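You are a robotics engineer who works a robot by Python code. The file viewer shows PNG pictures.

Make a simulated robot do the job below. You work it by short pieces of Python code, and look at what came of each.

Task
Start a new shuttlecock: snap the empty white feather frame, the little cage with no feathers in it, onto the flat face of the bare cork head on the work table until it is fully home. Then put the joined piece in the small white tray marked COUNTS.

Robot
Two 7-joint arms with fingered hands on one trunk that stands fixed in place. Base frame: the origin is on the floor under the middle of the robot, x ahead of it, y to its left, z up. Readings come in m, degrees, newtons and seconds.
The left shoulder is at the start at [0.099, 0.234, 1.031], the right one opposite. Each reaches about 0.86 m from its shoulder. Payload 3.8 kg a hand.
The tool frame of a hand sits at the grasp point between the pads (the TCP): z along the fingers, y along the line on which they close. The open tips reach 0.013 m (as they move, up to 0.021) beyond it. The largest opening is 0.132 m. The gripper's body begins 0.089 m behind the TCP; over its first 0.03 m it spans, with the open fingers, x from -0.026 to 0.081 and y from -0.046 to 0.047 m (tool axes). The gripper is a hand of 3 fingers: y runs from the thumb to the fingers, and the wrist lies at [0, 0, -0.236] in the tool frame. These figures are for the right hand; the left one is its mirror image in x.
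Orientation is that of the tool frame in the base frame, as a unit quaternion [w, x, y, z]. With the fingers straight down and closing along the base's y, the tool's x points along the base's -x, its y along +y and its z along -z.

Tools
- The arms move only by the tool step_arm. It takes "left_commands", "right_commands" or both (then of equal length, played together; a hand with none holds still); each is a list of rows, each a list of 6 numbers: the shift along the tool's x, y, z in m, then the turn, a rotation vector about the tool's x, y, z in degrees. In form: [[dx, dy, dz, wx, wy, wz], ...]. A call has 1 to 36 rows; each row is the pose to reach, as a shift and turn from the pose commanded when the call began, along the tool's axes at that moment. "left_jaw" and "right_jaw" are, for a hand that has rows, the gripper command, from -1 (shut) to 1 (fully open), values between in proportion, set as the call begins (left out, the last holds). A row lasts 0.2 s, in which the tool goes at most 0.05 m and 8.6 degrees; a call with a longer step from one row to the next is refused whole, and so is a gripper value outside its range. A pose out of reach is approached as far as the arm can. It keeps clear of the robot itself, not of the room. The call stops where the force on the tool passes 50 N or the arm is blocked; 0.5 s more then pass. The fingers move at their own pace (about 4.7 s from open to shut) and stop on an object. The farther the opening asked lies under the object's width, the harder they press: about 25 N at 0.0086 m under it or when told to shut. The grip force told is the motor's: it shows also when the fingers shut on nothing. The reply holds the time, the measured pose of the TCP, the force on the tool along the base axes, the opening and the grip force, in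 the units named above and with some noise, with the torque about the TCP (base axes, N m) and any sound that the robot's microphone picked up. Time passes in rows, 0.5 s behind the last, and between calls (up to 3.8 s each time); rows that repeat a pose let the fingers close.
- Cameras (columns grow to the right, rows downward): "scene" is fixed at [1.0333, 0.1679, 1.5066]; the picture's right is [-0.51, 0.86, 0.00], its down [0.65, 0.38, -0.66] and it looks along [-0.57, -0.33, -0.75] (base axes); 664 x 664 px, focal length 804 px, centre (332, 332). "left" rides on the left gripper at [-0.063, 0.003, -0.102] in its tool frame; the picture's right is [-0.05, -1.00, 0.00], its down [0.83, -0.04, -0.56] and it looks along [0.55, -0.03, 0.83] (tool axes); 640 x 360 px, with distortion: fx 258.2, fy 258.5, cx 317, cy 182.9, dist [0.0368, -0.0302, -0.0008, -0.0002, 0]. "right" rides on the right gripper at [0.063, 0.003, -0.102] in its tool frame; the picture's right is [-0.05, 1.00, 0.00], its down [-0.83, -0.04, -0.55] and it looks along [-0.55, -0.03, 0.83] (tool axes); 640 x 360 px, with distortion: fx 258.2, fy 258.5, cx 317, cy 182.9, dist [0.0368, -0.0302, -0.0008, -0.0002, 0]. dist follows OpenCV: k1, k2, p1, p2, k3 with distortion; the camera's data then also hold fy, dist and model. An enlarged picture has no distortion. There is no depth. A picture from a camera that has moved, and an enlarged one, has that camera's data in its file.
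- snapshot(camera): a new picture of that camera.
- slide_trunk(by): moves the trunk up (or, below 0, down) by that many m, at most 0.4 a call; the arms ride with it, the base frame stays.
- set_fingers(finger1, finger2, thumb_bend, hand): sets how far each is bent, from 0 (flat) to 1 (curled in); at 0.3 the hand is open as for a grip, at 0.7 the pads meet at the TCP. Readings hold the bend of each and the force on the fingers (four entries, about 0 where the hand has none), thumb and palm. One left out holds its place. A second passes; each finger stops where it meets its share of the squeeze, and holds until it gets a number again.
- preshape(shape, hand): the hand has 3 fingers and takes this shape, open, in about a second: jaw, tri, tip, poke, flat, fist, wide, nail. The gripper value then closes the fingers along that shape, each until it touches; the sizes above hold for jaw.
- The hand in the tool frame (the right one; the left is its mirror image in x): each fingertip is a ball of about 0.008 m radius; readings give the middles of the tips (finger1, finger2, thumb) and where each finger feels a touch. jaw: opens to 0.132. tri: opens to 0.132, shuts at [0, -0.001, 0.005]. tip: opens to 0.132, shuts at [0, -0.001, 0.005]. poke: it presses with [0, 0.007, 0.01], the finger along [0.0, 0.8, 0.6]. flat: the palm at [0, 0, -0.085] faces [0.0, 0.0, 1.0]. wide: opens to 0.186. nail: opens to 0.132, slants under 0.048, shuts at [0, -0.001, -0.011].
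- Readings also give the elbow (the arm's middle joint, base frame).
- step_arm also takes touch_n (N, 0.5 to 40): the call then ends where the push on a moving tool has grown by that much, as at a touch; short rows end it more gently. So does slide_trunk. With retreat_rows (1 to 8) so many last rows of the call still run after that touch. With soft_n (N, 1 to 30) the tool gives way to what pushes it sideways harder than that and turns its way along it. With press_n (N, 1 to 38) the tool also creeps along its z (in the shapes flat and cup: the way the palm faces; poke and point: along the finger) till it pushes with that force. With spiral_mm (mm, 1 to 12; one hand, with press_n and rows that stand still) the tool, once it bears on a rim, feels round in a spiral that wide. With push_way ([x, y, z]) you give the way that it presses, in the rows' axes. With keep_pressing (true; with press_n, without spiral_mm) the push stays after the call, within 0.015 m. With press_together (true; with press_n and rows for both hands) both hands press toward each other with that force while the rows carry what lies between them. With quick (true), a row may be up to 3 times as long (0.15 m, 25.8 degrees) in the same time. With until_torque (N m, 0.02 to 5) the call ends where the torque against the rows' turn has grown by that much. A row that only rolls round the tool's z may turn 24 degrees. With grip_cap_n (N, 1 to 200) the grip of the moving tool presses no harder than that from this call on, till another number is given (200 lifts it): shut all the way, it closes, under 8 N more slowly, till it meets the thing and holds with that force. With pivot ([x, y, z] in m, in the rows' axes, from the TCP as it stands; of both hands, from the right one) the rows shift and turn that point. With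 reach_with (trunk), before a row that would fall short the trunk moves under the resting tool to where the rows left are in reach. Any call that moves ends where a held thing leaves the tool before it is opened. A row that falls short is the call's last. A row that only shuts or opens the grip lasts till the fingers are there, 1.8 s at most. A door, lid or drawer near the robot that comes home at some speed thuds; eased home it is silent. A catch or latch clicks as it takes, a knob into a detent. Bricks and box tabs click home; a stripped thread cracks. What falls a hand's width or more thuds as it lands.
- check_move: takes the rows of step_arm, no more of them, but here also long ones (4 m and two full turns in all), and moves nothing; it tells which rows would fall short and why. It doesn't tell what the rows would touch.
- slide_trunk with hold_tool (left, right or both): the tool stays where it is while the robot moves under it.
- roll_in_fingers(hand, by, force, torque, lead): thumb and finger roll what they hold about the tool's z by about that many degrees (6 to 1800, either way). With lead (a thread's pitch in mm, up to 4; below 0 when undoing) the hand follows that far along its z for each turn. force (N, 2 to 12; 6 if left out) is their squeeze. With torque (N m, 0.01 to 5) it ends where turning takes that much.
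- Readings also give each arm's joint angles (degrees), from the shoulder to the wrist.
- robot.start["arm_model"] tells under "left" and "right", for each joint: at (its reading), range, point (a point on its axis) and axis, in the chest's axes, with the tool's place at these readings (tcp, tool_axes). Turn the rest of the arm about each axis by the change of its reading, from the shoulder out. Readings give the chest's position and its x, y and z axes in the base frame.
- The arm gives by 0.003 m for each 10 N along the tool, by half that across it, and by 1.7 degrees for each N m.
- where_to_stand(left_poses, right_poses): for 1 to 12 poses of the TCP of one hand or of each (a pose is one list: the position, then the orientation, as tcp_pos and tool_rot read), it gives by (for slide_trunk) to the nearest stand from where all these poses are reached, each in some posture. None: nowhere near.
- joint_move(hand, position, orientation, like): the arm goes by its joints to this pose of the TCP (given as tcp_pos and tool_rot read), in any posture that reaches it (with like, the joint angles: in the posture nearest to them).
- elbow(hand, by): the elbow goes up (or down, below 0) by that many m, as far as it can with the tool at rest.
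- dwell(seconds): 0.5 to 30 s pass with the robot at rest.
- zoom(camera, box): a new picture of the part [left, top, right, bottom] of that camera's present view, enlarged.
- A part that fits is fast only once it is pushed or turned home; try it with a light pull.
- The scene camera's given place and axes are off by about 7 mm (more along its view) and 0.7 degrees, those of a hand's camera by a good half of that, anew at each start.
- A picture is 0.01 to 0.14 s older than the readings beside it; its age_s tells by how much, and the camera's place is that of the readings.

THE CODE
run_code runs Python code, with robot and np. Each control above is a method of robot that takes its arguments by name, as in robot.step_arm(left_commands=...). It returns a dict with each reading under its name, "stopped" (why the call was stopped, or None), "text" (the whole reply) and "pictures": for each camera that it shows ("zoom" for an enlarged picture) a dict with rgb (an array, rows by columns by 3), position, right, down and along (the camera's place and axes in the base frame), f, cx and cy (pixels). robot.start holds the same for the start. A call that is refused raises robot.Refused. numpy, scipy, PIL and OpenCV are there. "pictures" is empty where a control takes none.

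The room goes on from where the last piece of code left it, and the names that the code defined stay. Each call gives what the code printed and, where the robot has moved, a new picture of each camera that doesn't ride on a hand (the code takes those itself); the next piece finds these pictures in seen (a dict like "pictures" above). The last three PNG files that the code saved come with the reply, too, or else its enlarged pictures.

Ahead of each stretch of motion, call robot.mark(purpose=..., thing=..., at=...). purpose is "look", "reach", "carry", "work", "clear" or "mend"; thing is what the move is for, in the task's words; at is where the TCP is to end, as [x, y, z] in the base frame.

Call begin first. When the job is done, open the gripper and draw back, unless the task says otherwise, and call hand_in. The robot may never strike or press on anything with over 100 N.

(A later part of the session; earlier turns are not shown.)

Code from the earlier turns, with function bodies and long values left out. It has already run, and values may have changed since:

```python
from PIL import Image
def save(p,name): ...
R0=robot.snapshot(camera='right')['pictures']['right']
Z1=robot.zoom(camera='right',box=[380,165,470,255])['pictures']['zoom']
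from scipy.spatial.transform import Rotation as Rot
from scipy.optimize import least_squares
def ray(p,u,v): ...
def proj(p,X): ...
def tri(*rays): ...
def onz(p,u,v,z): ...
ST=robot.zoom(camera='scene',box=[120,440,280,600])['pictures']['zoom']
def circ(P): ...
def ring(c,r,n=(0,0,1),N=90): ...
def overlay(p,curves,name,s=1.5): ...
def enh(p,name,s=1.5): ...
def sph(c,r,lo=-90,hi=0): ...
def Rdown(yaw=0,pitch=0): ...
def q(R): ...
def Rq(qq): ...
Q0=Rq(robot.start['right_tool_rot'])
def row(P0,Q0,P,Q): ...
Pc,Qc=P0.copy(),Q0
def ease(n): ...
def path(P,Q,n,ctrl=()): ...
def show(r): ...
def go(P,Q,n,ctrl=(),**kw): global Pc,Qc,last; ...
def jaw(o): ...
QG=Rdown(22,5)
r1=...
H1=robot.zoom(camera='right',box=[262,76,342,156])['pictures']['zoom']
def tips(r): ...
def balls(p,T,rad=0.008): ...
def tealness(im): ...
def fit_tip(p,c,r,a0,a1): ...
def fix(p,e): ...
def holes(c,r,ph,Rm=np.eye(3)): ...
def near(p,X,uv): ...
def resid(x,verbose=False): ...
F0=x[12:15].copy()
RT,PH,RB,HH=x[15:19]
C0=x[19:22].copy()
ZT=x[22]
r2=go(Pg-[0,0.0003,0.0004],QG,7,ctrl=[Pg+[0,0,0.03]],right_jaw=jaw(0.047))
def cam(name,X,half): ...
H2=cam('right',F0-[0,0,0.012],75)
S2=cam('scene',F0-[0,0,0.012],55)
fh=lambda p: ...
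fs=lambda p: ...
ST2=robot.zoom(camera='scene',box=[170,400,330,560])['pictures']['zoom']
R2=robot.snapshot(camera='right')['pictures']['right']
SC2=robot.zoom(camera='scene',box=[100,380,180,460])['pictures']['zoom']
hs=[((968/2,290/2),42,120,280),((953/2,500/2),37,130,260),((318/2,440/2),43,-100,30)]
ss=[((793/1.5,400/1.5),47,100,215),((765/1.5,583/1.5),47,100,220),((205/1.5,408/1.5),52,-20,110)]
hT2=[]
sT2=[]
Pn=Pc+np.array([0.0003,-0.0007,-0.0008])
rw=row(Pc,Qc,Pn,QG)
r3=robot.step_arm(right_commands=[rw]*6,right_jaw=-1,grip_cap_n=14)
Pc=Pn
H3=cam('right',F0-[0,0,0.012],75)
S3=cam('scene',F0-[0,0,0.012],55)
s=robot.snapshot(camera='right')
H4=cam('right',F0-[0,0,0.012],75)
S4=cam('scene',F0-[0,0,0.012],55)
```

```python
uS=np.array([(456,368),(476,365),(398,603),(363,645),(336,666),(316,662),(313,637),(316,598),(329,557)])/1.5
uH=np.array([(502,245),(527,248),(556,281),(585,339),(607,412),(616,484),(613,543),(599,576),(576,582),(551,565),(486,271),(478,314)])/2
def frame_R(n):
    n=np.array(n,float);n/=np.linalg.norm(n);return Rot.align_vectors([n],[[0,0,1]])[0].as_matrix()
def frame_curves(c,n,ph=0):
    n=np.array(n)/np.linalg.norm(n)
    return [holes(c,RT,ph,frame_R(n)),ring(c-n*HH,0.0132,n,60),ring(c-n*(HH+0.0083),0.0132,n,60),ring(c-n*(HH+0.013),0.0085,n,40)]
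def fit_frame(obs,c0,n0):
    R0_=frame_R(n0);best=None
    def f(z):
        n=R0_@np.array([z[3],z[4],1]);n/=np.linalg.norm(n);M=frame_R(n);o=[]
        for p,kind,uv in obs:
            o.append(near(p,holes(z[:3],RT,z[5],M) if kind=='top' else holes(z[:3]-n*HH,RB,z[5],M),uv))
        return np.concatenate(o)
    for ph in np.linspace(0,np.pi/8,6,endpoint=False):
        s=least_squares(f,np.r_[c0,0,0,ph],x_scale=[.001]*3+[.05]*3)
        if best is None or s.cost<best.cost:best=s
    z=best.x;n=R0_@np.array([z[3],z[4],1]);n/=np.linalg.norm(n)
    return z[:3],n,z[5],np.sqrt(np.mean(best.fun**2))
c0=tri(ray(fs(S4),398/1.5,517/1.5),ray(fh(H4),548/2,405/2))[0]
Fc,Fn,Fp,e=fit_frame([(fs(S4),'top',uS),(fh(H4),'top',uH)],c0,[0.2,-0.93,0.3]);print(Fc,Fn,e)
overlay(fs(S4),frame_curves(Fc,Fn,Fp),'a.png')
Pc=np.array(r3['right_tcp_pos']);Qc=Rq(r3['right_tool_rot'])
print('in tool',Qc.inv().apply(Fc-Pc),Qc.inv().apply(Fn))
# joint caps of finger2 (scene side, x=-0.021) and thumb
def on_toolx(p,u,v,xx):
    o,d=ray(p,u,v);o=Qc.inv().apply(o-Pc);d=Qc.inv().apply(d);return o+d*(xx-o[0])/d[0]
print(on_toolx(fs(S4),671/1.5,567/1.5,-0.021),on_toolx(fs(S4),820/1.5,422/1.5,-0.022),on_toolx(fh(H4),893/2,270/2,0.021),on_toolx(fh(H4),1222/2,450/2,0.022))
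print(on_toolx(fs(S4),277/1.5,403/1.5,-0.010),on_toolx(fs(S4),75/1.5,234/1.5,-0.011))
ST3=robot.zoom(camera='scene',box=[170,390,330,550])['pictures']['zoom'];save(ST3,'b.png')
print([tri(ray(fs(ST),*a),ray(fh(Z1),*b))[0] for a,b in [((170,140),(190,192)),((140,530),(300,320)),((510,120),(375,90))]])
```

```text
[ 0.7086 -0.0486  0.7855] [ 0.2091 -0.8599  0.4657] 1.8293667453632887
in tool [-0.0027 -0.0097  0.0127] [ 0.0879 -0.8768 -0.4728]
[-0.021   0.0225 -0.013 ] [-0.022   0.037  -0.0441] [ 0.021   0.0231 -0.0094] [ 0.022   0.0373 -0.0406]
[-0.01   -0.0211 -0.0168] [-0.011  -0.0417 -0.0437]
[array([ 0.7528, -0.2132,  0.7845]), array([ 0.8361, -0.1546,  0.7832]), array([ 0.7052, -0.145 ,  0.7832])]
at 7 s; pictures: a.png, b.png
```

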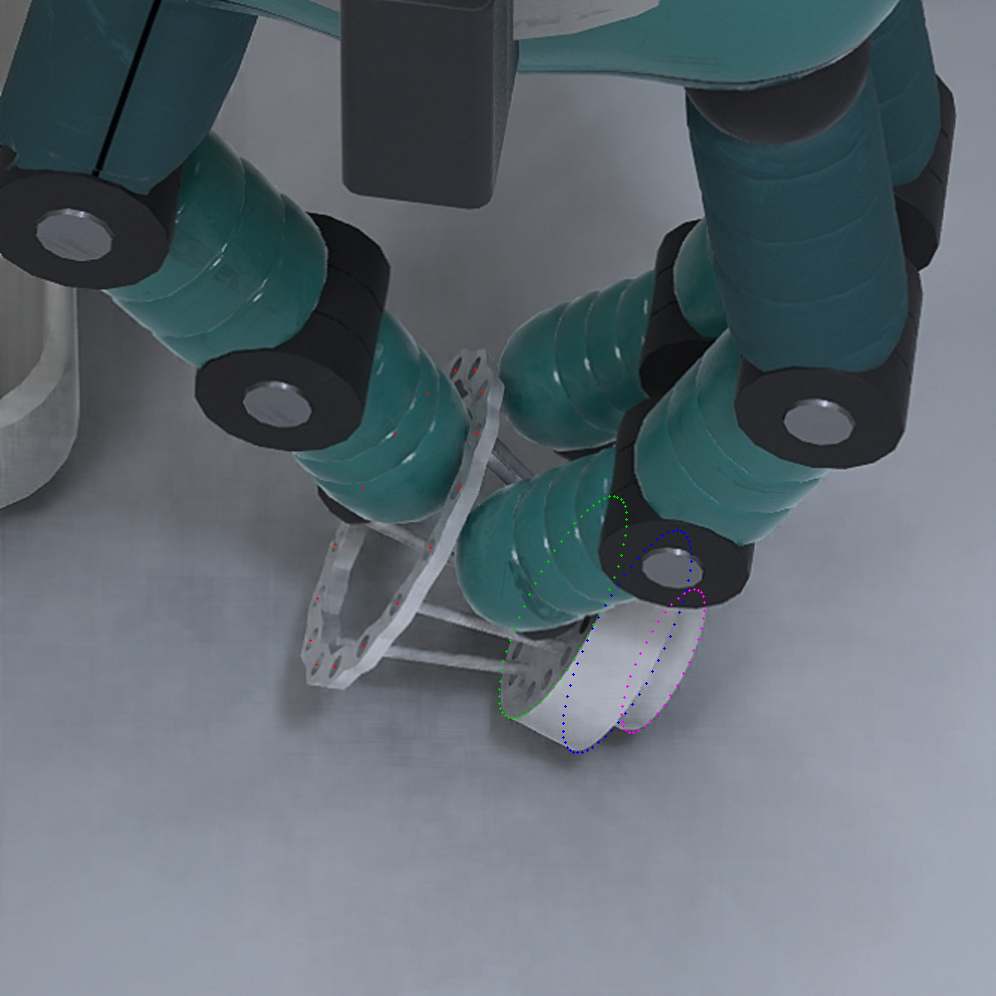

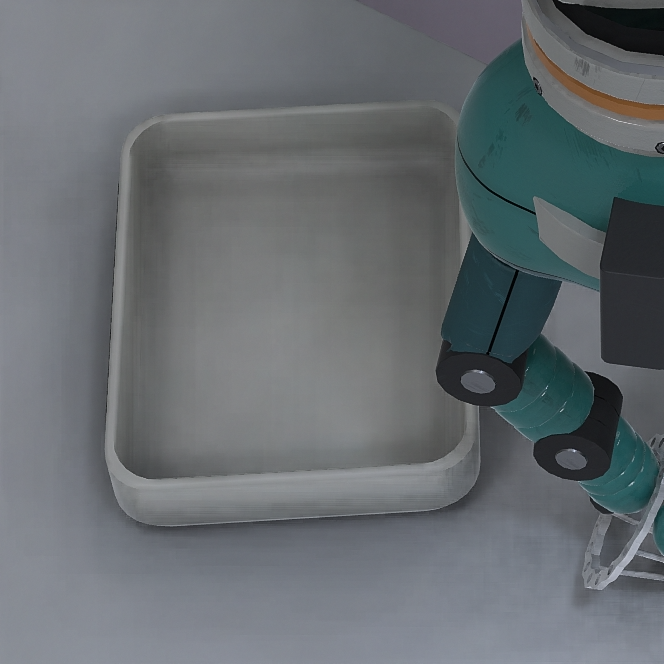

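```python
TR=np.array([onz(fs(ST3),u,v,0.7835) for u,v in [(122,113),(470,98),(482,480),(103,494)]]);print(TR,TR.mean(0))
ft,nt=Qc.inv().apply(Fc-Pc),Qc.inv().apply(Fn)
def upright(nt,az):
    # hand orientation with the frame axis vertical and the fingers pointing to azimuth az
    h=np.array([0,0,1.])-nt[2]*nt;h/=np.linalg.norm(h)
    return Rot.align_vectors([[0,0,1],[np.cos(np.radians(az)),np.sin(np.radians(az)),0]],[nt,h])[0]
QU=upright(nt,10)
Fset=np.array([0.672,-0.028,F0[2]])
PU=Fset+[0,0,0.018]-QU.apply(ft);print(PU,QU.as_matrix(),np.degrees((Qc.inv()*QU).magnitude()))
ctrl=[Pc+[0,0,0.07],PU+[0,0,0.03]]
rows=path(PU,QU,22,ctrl)
# lowest point of frame along the way
pts=Qc.inv().apply(np.vstack(frame_curves(Fc,Fn)+[ring(Fc-Fn*0.003,0.0202,Fn)])-Pc)
print([round(float((Pc+Qc.apply(np.array(r_[:3])+Rot.from_rotvec(np.radians(r_[3:])).apply(pts)))[:,2].min()-ZT),4) for r_ in rows])
chk=robot.check_move(right_commands=rows+[row(Pc,Qc,[0.672,-0.028,0.773],Rdown(55))]);print(chk['text'])
if 'every row' in chk['text']:
    robot.mark(purpose='mend',thing='empty white feather frame (tipped over): stand it upright',at=list(map(float,PU-[0,0,0.018])))
    r5=go(PU,QU,22,ctrl);show(r5)
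    Pm,Qm=np.array(r5['right_tcp_pos']),Rq(r5['right_tool_rot'])
    Fc5,Fn5=Pm+Qm.apply(ft),Qm.apply(nt)
    H5=cam('right',Fc5-0.012*Fn5,60);S5=cam('scene',Fc5-0.012*Fn5,55)
    overlay(fh(H5),frame_curves(Fc5,Fn5),'a.png',2);overlay(fs(S5),frame_curves(Fc5,Fn5),'b.png')
```

```text
[[ 0.6756 -0.2226  0.7835]
 [ 0.6255 -0.1467  0.7835]
 [ 0.7181 -0.0831  0.7835]
 [ 0.7674 -0.1593  0.7835]] [ 0.6967 -0.1529  0.7835]
[ 0.6573 -0.0343  0.8104] [[ 0.2192 -0.4459  0.8678]
 [-0.9717 -0.1799  0.153 ]
 [ 0.0879 -0.8768 -0.4728]] 98.5543762046108
[0.0011, 0.0044, 0.0095, 0.0156, 0.0221, 0.0284, 0.0341, 0.0387, 0.0416, 0.0431, 0.0433, 0.0421, 0.0401, 0.0372, 0.034, 0.0305, 0.0272, 0.0242, 0.0216, 0.0197, 0.0185, 0.0181]
every row is in reach
right fingertips at the last pose, as now bent (base frame): [[0.659, -0.035, 0.767], [0.673, -0.016, 0.767], [0.679, -0.034, 0.769]]
stopped None
time_s 11.8
right_tcp_pos [0.6558, -0.0359, 0.8097]
right_tool_rot [-0.375, 0.684, -0.519, 0.349]
right_force [0.5, -0.2, 0.9]
right_wrist_torque [-0.02, -0.01, -0.02]
right_opening 0.0
right_gripper_force 9.6
right_finger forces [2.3, 0.0, 0.0, 0.0, 7.2, 0.0]
right_fingertips [[0.0117, 0.0011, 0.0041], [-0.0119, 0.0023, 0.005], [0.0005, -0.0042, 0.0038]]
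right_joint angles [117.4, 50.3, -98.7, 110.2, 18.2, -67.6, -80.3]
chest position [0.0515, 0.0001, 1.0268]
at 12 s; pictures: scene, a.png, b.png
```

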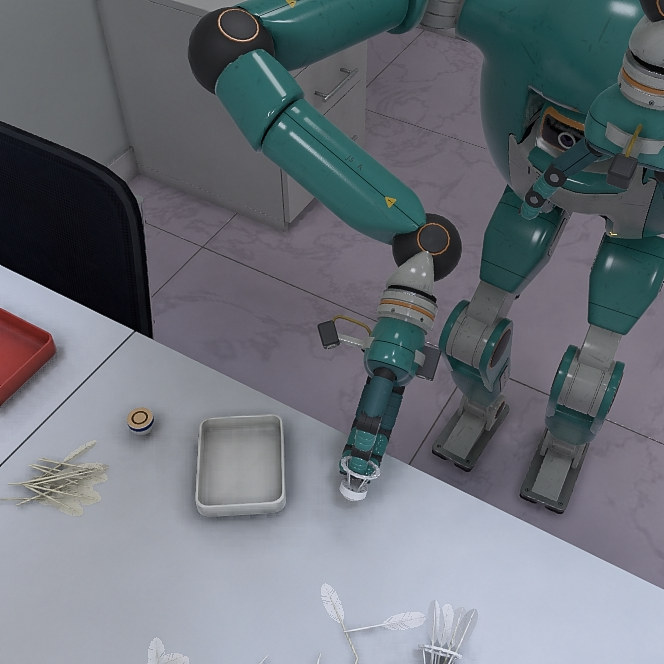

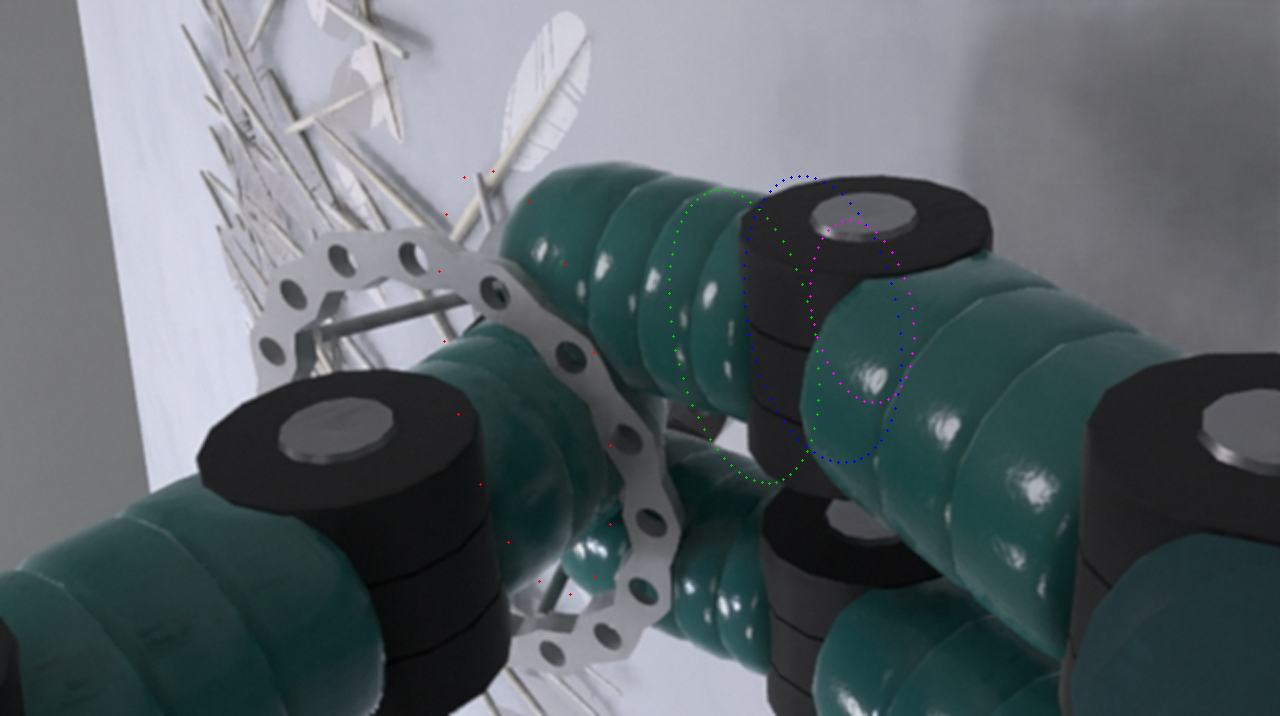

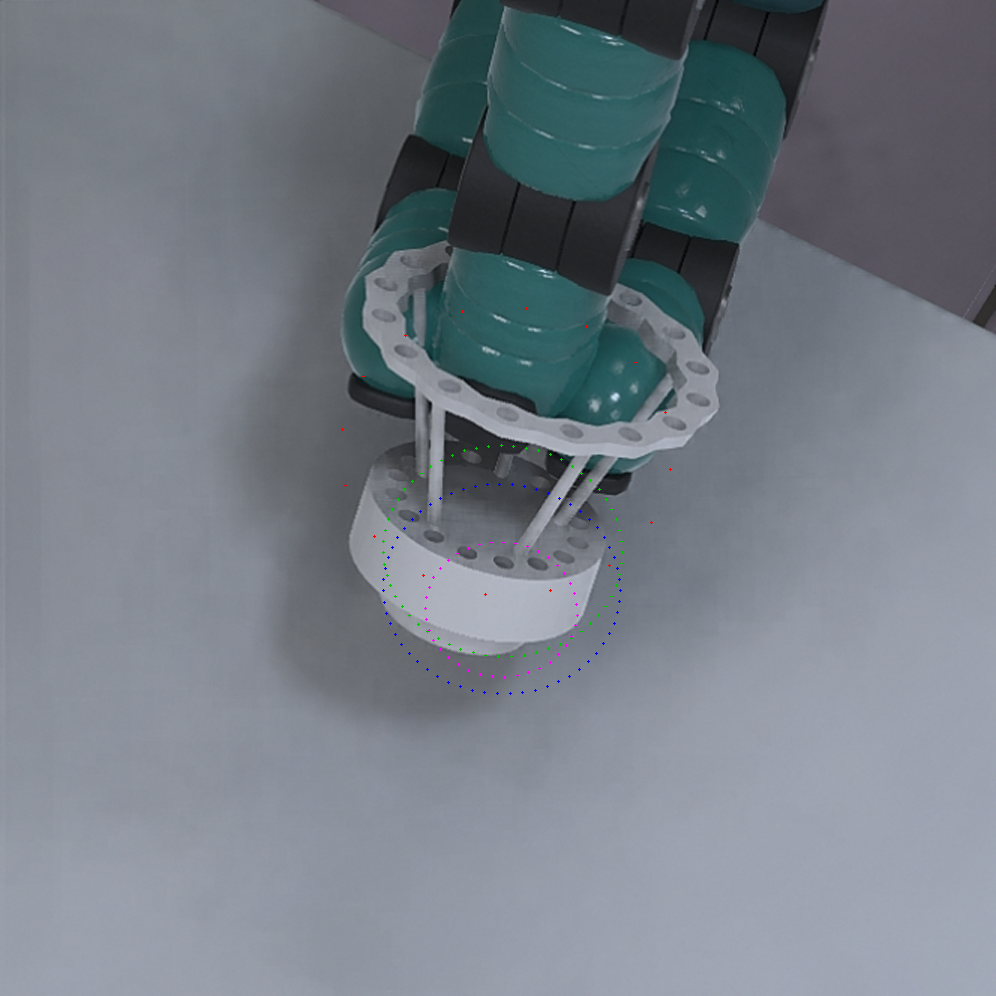

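```python
uS=np.array([(410,261),(386,285),(383,316),(406,351),(449,386),(507,413),(571,431),(630,434),(674,423),(698,399),(697,367),(672,333),(630,300)])/1.5
bS=np.array([(398,475),(395,494),(408,515),(434,536),(467,553),(503,562),(537,564),(563,557),(579,542),(471,457)])/1.5
uH=np.array([(272,351),(293,294),(342,261),(413,259),(495,293),(571,356),(626,439),(651,523),(643,591),(608,635),(552,653)])/2
Fc,Fn,Fp,e=fit_frame([(fs(S5),'top',uS),(fs(S5),'base',bS),(fh(H5),'top',uH)],Fc5+[-0.012,0,0.003],[-0.5,0.05,0.85]);print(Fc,Fn,e)
ft,nt=Qm.inv().apply(Fc-Pm),Qm.inv().apply(Fn);print(ft,nt,np.degrees(np.arccos(-nt[2])))
overlay(fh(H5),frame_curves(Fc,Fn,Fp),'a.png',2)
S5b=cam('scene',Fc5-0.012*Fn5,55);overlay(fs(S5b),frame_curves(Fc,Fn,Fp),'b.png')
print(r5['text'])
for t in np.array(r5['right_fingertips']):
    d=t-ft;print('axial',d@nt,'radial',np.linalg.norm(d-(d@nt)*nt))
save(robot.snapshot(camera='right')['pictures']['right'],'c.png')
```

```text
[ 0.662  -0.0303  0.8211] [-0.5385 -0.0068  0.8426] 0.4570406637604648
[-0.0031 -0.0137  0.0008] [-0.0361 -0.495  -0.8681] 29.759109043845367
time_s: 11.8
left_tcp_pos: [0.429, 0.0951, 1.001]
left_tool_rot: [0.0, 0.0, 1.0, 0.0]
left_force: [-0.1, -0.1, 0.0]
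left_wrist_torque: [0.0, -0.05, -0.03]
left_opening: 0.1318
left_gripper_force: 0.1
left_shape: jaw
left_bend: [0.3, 0.3, 0.3]
left_finger forces: [0.1, 0.0, 0.0, 0.0, 0.0, 0.0]
left_fingertips: [[-0.0119, 0.0744, 0.0051], [0.0117, 0.0738, 0.0053], [0.0, -0.0749, 0.0045]]
left_joint angles: [122.9, 55.2, -48.5, 108.0, -69.7, 114.9, -2.8]
left_elbow: [0.3885, 0.3594, 1.1026]
right_tcp_pos: [0.6558, -0.0359, 0.8097]
right_tool_rot: [-0.375, 0.684, -0.519, 0.349]
right_force: [0.5, -0.2, 0.9]
right_wrist_torque: [-0.02, -0.01, -0.02]
right_opening: 0.0
right_gripper_force: 9.6
right_shape: jaw
right_bend: [0.73, 0.72, 0.71]
right_finger forces: [2.3, 0.0, 0.0, 0.0, 7.2, 0.0]
right_fingertips: [[0.0117, 0.0011, 0.0041], [-0.0119, 0.0023, 0.005], [0.0005, -0.0042, 0.0038]]
right_touch: [[0.0102, -0.004, 0.0026], -, [-0.003, 0.0009, 0.0018]]
right_joint angles: [117.4, 50.3, -98.7, 110.2, 18.2, -67.6, -80.3]
right_elbow: [0.4051, -0.3397, 1.0465]
right joints allow a turn about the tool's z of: [330.0, -140.0]
trunk travel left (down, up): [-0.325, 0.156]
chest position: [0.0515, 0.0001, 1.0268]
chest axes: [[0.8587, 0.0, -0.5125], [0.0, 1.0, 0.0], [0.5125, 0.0, 0.8587]]
axial -0.010736283201157111 radial 0.0182426980388862
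axial -0.011259181769314225 radial 0.015007009885381147
axial -0.0074475881607729095 radial 0.007524980059447552
at 12 s; pictures: a.png, b.png, c.png
```

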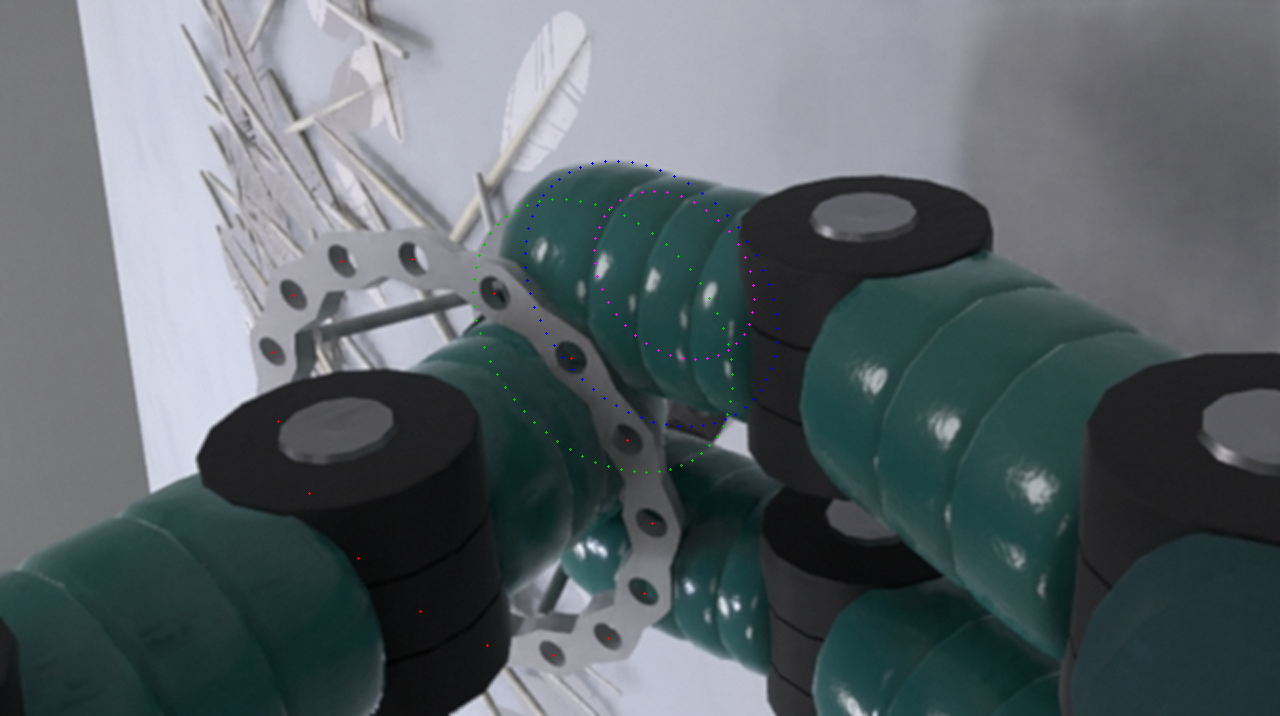

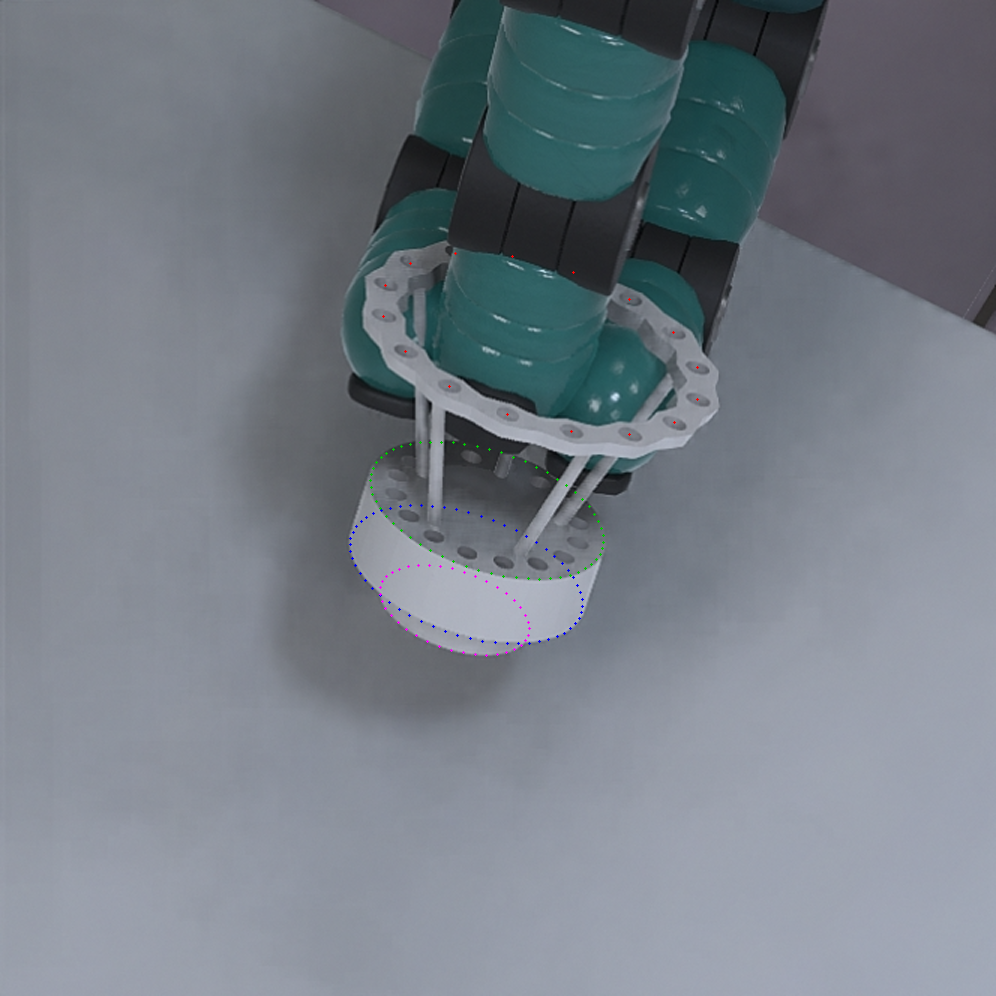

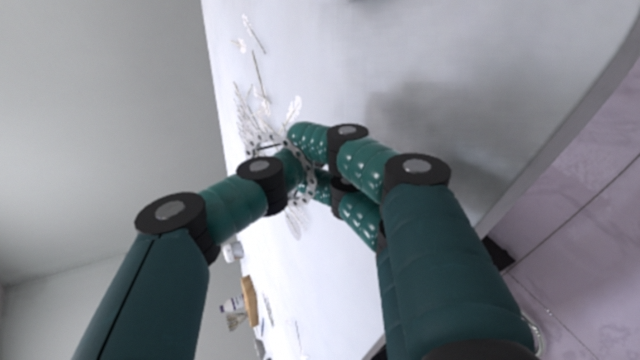

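```python
Zl=robot.zoom(camera='right',box=[190,220,310,350])['pictures']['zoom'];Image.fromarray(np.rot90(Zl['rgb'],-1)).resize((716,1280)).save('c.png')
QU=upright(nt,5)
PU=Fset+[0,0,0.004]-QU.apply(ft);print(PU,np.degrees((Qc.inv()*QU).magnitude()))
robot.mark(purpose='mend',thing='empty white feather frame (tipped over): stand it upright',at=list(map(float,PU-[0,0,0.004])))
r6=go(PU,QU,9,[PU+[0,0,0.018]]);show(r6)
def meas(r): return np.array(r['right_tcp_pos']),Rq(r['right_tool_rot'])
Pm,Qm=meas(r6);Fc6,Fn6=Pm+Qm.apply(ft),Qm.apply(nt);print(Fc6,Fn6)
Pm5,Qm5=meas(r5)
crv_t=[Qm5.inv().apply(c_-Pm5) for c_ in frame_curves(Fc,Fn,Fp)]
H6=cam('right',Fc6-0.012*Fn6,60);S6=cam('scene',Fc6-0.012*Fn6,55)
overlay(fh(H6),[Pm+Qm.apply(c_) for c_ in crv_t],'a.png',2);overlay(fs(S6),[Pm+Qm.apply(c_) for c_ in crv_t],'b.png')
```

```text
[ 0.6598 -0.0311  0.7924] 34.86179842701664
stopped None
time_s 13.9
right_tcp_pos [0.6603, -0.0327, 0.792]
right_tool_rot [-0.198, 0.688, -0.678, 0.167]
right_force [-0.4, 0.2, 0.4]
right_wrist_torque [-0.01, -0.03, -0.01]
right_opening 0.0
right_gripper_force 10.1
right_finger forces [2.3, 0.0, 0.0, 0.0, 7.3, 0.0]
right_fingertips [[0.0117, 0.0011, 0.0041], [-0.0119, 0.0023, 0.005], [0.0005, -0.0042, 0.0038]]
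right_joint angles [122.7, 44.6, -92.5, 88.8, 68.2, -64.1, -101.0]
chest position [0.0507, -0.0003, 1.0282]
[ 0.6725 -0.0296  0.7983] [-0.0044 -0.0027  1.    ]
at 14 s; pictures: scene, c.png, a.png, b.png
```

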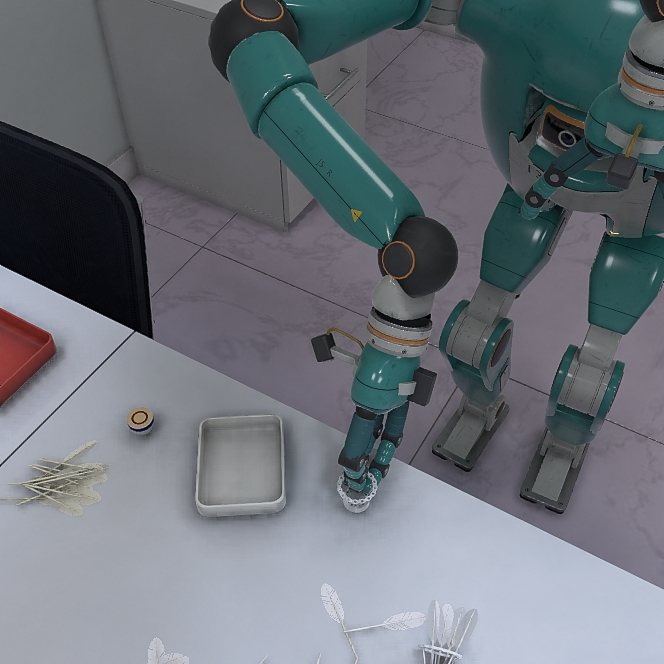

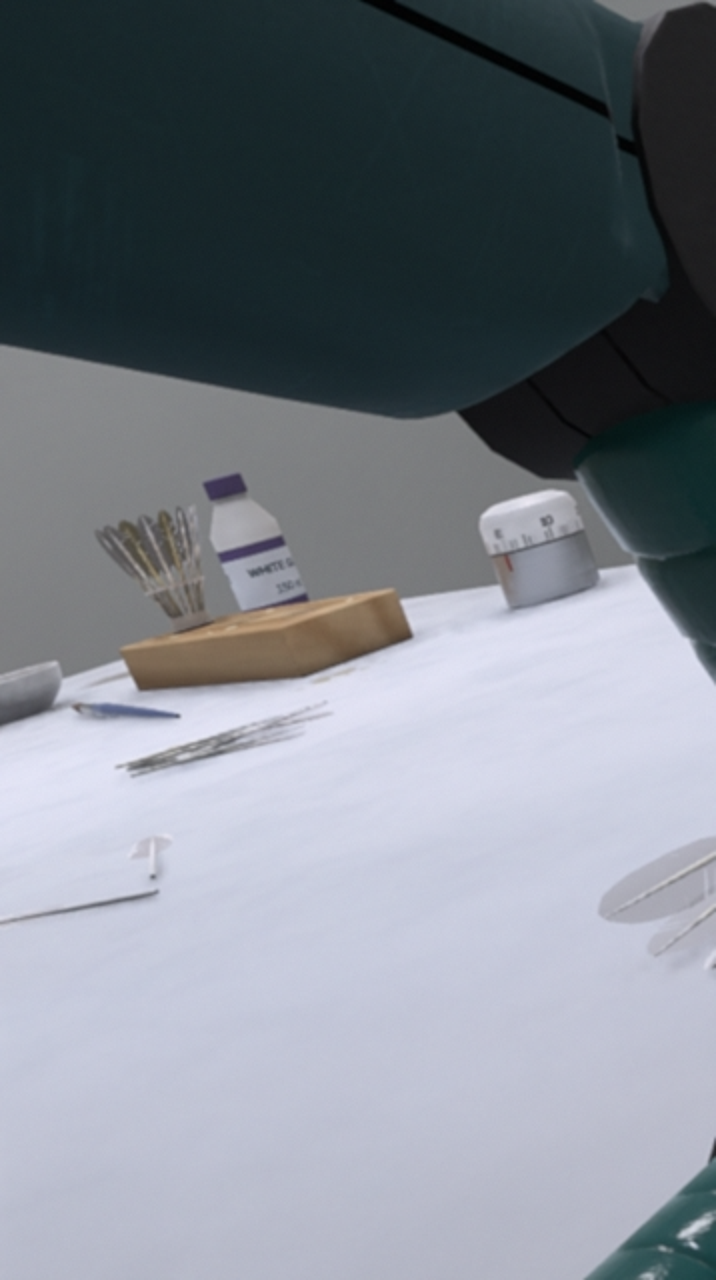

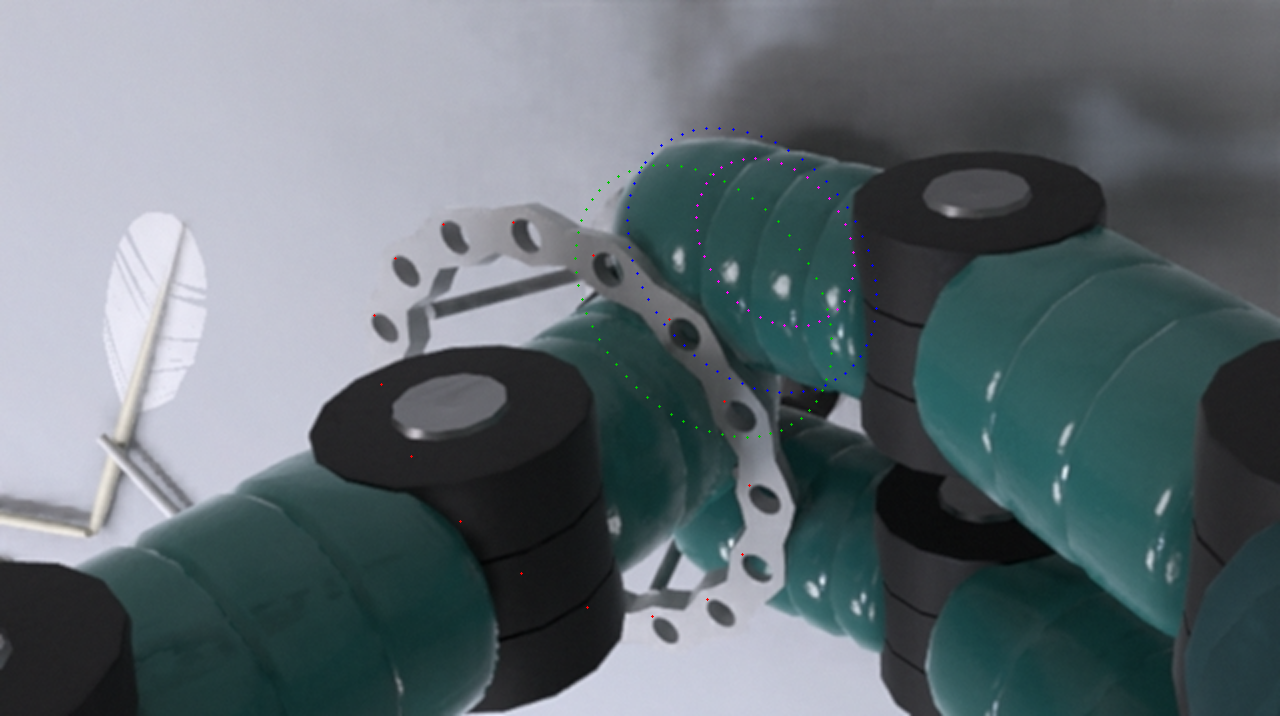

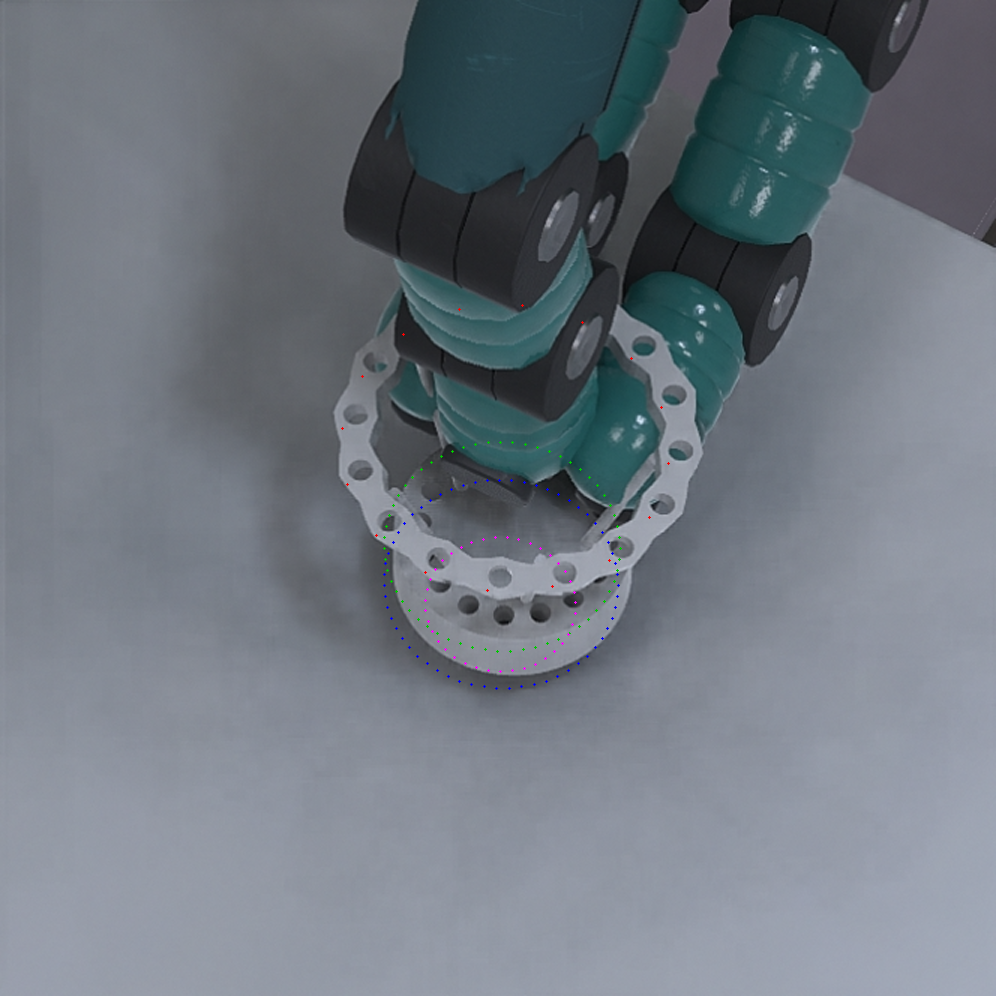

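```python
def camM(p): return np.array([p['right'],p['down'],p['along']]).T
for r_,p in ((robot.start,R0),(r1,H1),(r2,H2),(r3,H3),(r5,H5),(r6,H6)):
    a,b=meas(r_);print(b.inv().apply(np.array(p['position'])-a))
def rebase(r):
    global Pc,Qc
    if r['stopped']: Pc,Qc=meas(r)
r7=go(Pc-[0,0,0.0042],Qc,4,touch_n=2.5);rebase(r7);show(r7)
back=-np.array([np.cos(np.radians(5)),np.sin(np.radians(5)),0]);lat=-Qc.apply([1,0,0]);lat[2]=0
r8=go(Pc+0.005*back+0.0025*lat+[0,0,0.001],Qc,6,right_jaw=jaw(0.017));show(r8)
H8=cam('right',Fset-[0,0,0.012],70);S8=cam('scene',Fset-[0,0,0.012],55)
overlay(fh(H8),frame_curves(Fset,[0,0,1]),'a.png',2);overlay(fs(S8),frame_curves(Fset,[0,0,1]),'b.png')
```

```text
[ 0.063   0.0042 -0.1027]
[ 0.0616  0.0029 -0.1024]
[ 0.0636  0.0029 -0.1043]
[ 0.0634  0.0021 -0.1028]
[ 0.0627  0.0016 -0.1022]
[ 0.0622  0.0026 -0.104 ]
stopped None
time_s 14.9
right_tcp_pos [0.6603, -0.0331, 0.7883]
right_tool_rot [-0.198, 0.687, -0.679, 0.167]
right_force [-0.7, -0.1, 0.6]
right_wrist_torque [-0.01, 0.01, -0.04]
right_opening 0.0
right_gripper_force 9.6
right_finger forces [2.1, 0.0, 0.1, 0.1, 7.2, 0.0]
right_fingertips [[0.0117, 0.0011, 0.0041], [-0.0119, 0.0023, 0.005], [0.0005, -0.0042, 0.0038]]
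right_joint angles [122.4, 44.5, -92.7, 88.8, 67.8, -63.9, -100.7]
chest position [0.0506, -0.0003, 1.0282]
stopped None
time_s 17.3
right_tcp_pos [0.655, -0.0307, 0.7878]
right_tool_rot [-0.198, 0.688, -0.678, 0.167]
right_force [0.3, 0.2, 0.2]
right_wrist_torque [0.03, -0.02, -0.01]
right_opening 0.0179
right_gripper_force 0.1
right_finger forces [0.0, 0.0, 0.1, 0.0, 0.0, 0.0]
right_fingertips [[0.0124, 0.0164, 0.0044], [-0.0121, 0.0179, 0.0045], [0.0005, -0.0179, 0.0037]]
right_joint angles [122.4, 44.5, -92.7, 89.7, 67.4, -64.3, -99.8]
chest position [0.0507, -0.0003, 1.0282]
at 17 s; pictures: scene, a.png, b.png
```

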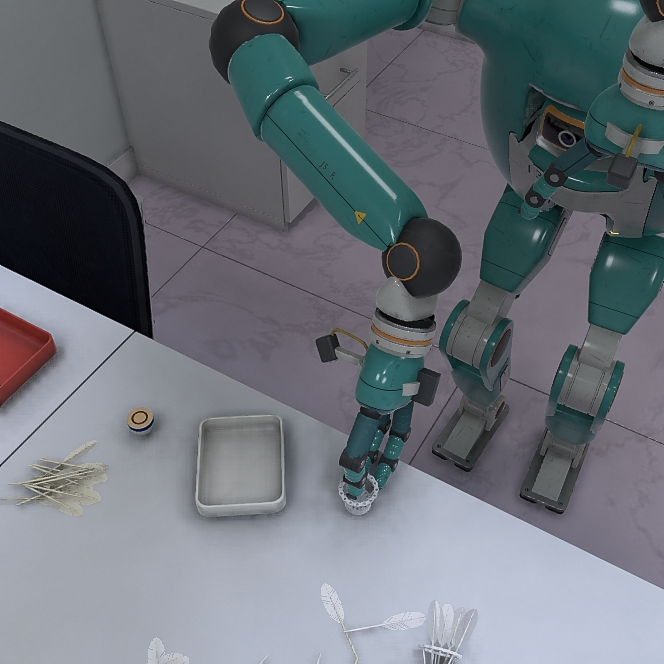

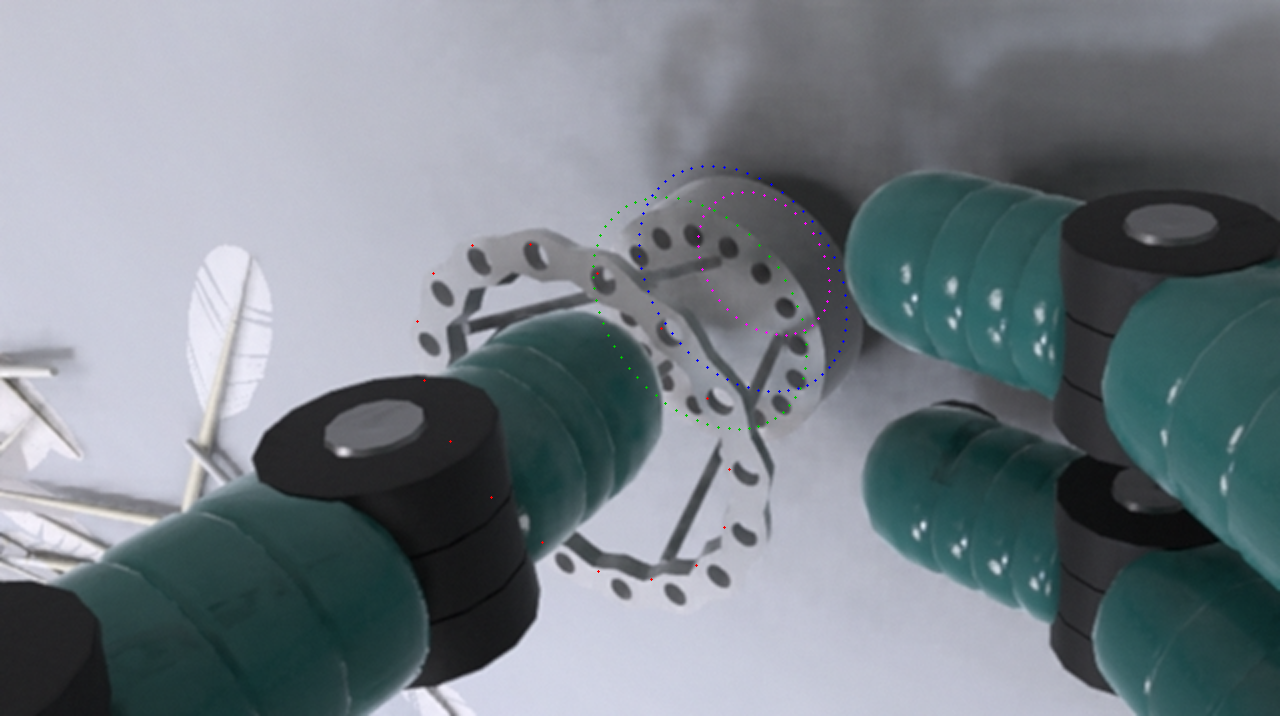

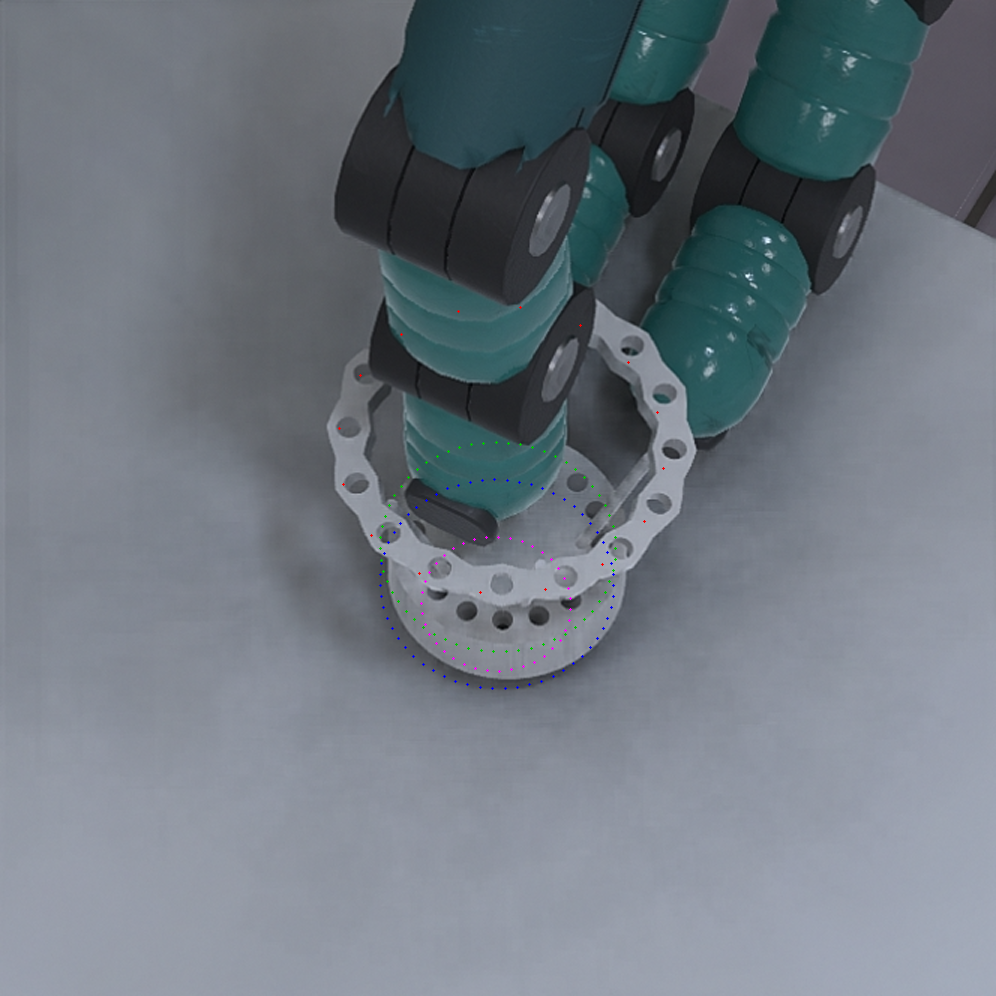

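```python
uS=np.array([(348,427),(356,483),(388,532),(439,567),(502,583),(566,576),(622,548),(659,503),(674,449),(664,393),(632,346)])/1.5
bS=np.array([(466,611),(502,620),(539,616),(577,481)])/1.5
uH=np.array([(429,344),(442,293),(478,261),(537,255),(603,279),(719,400),(744,472),(743,533),(718,576),(675,594),(621,589),(565,563)])/2
bH=np.array([(639,254),(661,238),(693,236),(728,247),(761,273),(785,308),(798,344),(796,378),(781,404)])/2
F8,N8,P8,e=fit_frame([(fs(S8),'top',uS),(fs(S8),'base',bS),(fh(H8),'top',uH),(fh(H8),'base',bH)],Fset+[-0.001,0.001,0],[0,0.001,1]);print(F8,N8,e)
# tool pose from the hand camera's data
CAMT=np.array([0.0628,0.0029,-0.1026]);CAMR=(Q0.inv()*Rot.from_matrix(camM(R0)))
def toolpose(p):
    Q=Rot.from_matrix(camM(p))*CAMR.inv();return np.array(p['position'])-Q.apply(CAMT),Q
def tips_from(p,guesses):
    P,Q=toolpose(p);out=[]
    for (u,v,r_),xx,(a0,a1) in zip(guesses,(0.012,-0.012,0),((120,280),(130,250),(-90,30))):
        uv,an,res=fit_tip(p,(u/2,v/2),r_/2,a0,a1)
        o,d=ray(fh(p),*uv);o=Q.inv().apply(o-P);d=Q.inv().apply(d);out.append(np.r_[o+d*(xx-o[0])/d[0],res])
    return np.array(out)
print(tips_from(H2,[(968,290,84),(953,500,74),(318,440,86)]))
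print(tips_from(H8,[(935,260,88),(940,483,78),(570,400,90)]))
print(toolpose(H8)[0],Pc)
Pt,Qt=toolpose(H8)
print(Pt+Qt.apply([[0.012,0.017,0.0045],[-0.012,0.017,0.0045],[0,-0.018,0.004]])-F8)
```

```text
[ 0.6703 -0.0274  0.7949] [ 0.0002 -0.0005  1.    ] 1.03850023917441
[[ 0.012   0.0303  0.0056  0.4716]
 [-0.012   0.0305  0.0071  0.2275]
 [ 0.     -0.0333  0.0047  0.2534]]
[[ 0.012   0.0151  0.006   1.9211]
 [-0.012   0.0159  0.0065  0.3826]
 [ 0.     -0.0179  0.006   3.0244]]
[ 0.6537 -0.0298  0.7893] [ 0.6547 -0.0291  0.7892]
[[-0.0288 -0.0143 -0.0184]
 [-0.0295  0.0096 -0.0176]
 [ 0.001  -0.0021 -0.0001]]
at 17 s; pictures: none, as the robot has not moved
```

```python
QG=Rdown(58,0)
Pg=np.array([F8[0],F8[1],0.778])-QG.apply([0,0.0012,0])
print(robot.check_move(right_commands=[row(Pc,Qc,Pg+[0,0,0.045],QG),row(Pc,Qc,Pg,QG),row(Pc,Qc,[C0[0],C0[1],0.83],QG),row(Pc,Qc,[C0[0]+0.003,C0[1],0.785],QG)])['text'])
robot.mark(purpose='mend',thing='empty white feather frame: grip anew by its base disc',at=list(map(float,Pg)))
r9=go(Pc+[-0.001,0.001,0.030],Qc,5)
S9=cam('scene',F8-[0,0,0.012],55);overlay(fs(S9),frame_curves(F8,N8,P8),'b.png')
rows=path(Pg,QG,16,[Pg+[0,0,0.055],Pg+[0,0,0.06],Pg+[0,0,0.04]])
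for i,r_ in enumerate(rows):
    o=min(0.018+0.028*0.2*(i+1),0.05)
    T=Pc+Qc.apply(np.array(r_[:3])+Rot.from_rotvec(np.radians(r_[3:])).apply([[0.012,0.008+o/2,0.005],[-0.012,0.008+o/2,0.005],[0,-0.009-o/2,0.005]]))-F8
    print(i,np.hypot(np.hypot(T[:,0],T[:,1])-0.018,T[:,2]+0.0015)-0.0115)
```

```text
every row is in reach
right fingertips at the last pose, as now bent (base frame): [[0.691, -0.281, 0.779], [0.703, -0.26, 0.78], [0.727, -0.289, 0.78]]
0 [0.0075 0.0082 0.0234]
1 [0.0084 0.009  0.0244]
2 [0.0094 0.01   0.0265]
3 [0.0108 0.0115 0.0293]
4 [0.0124 0.0132 0.0321]
5 [0.0137 0.0147 0.0336]
6 [0.0139 0.015  0.0323]
7 [0.013  0.0142 0.0291]
8 [0.0108 0.0119 0.024 ]
9 [0.0077 0.0085 0.0176]
10 [0.0048 0.0052 0.0109]
11 [0.0041 0.0041 0.0065]
12 [0.0063 0.0062 0.0066]
13 [0.01   0.0099 0.0102]
14 [0.0132 0.0131 0.0137]
15 [0.0144 0.0144 0.0152]
at 19 s; pictures: scene, b.png
```

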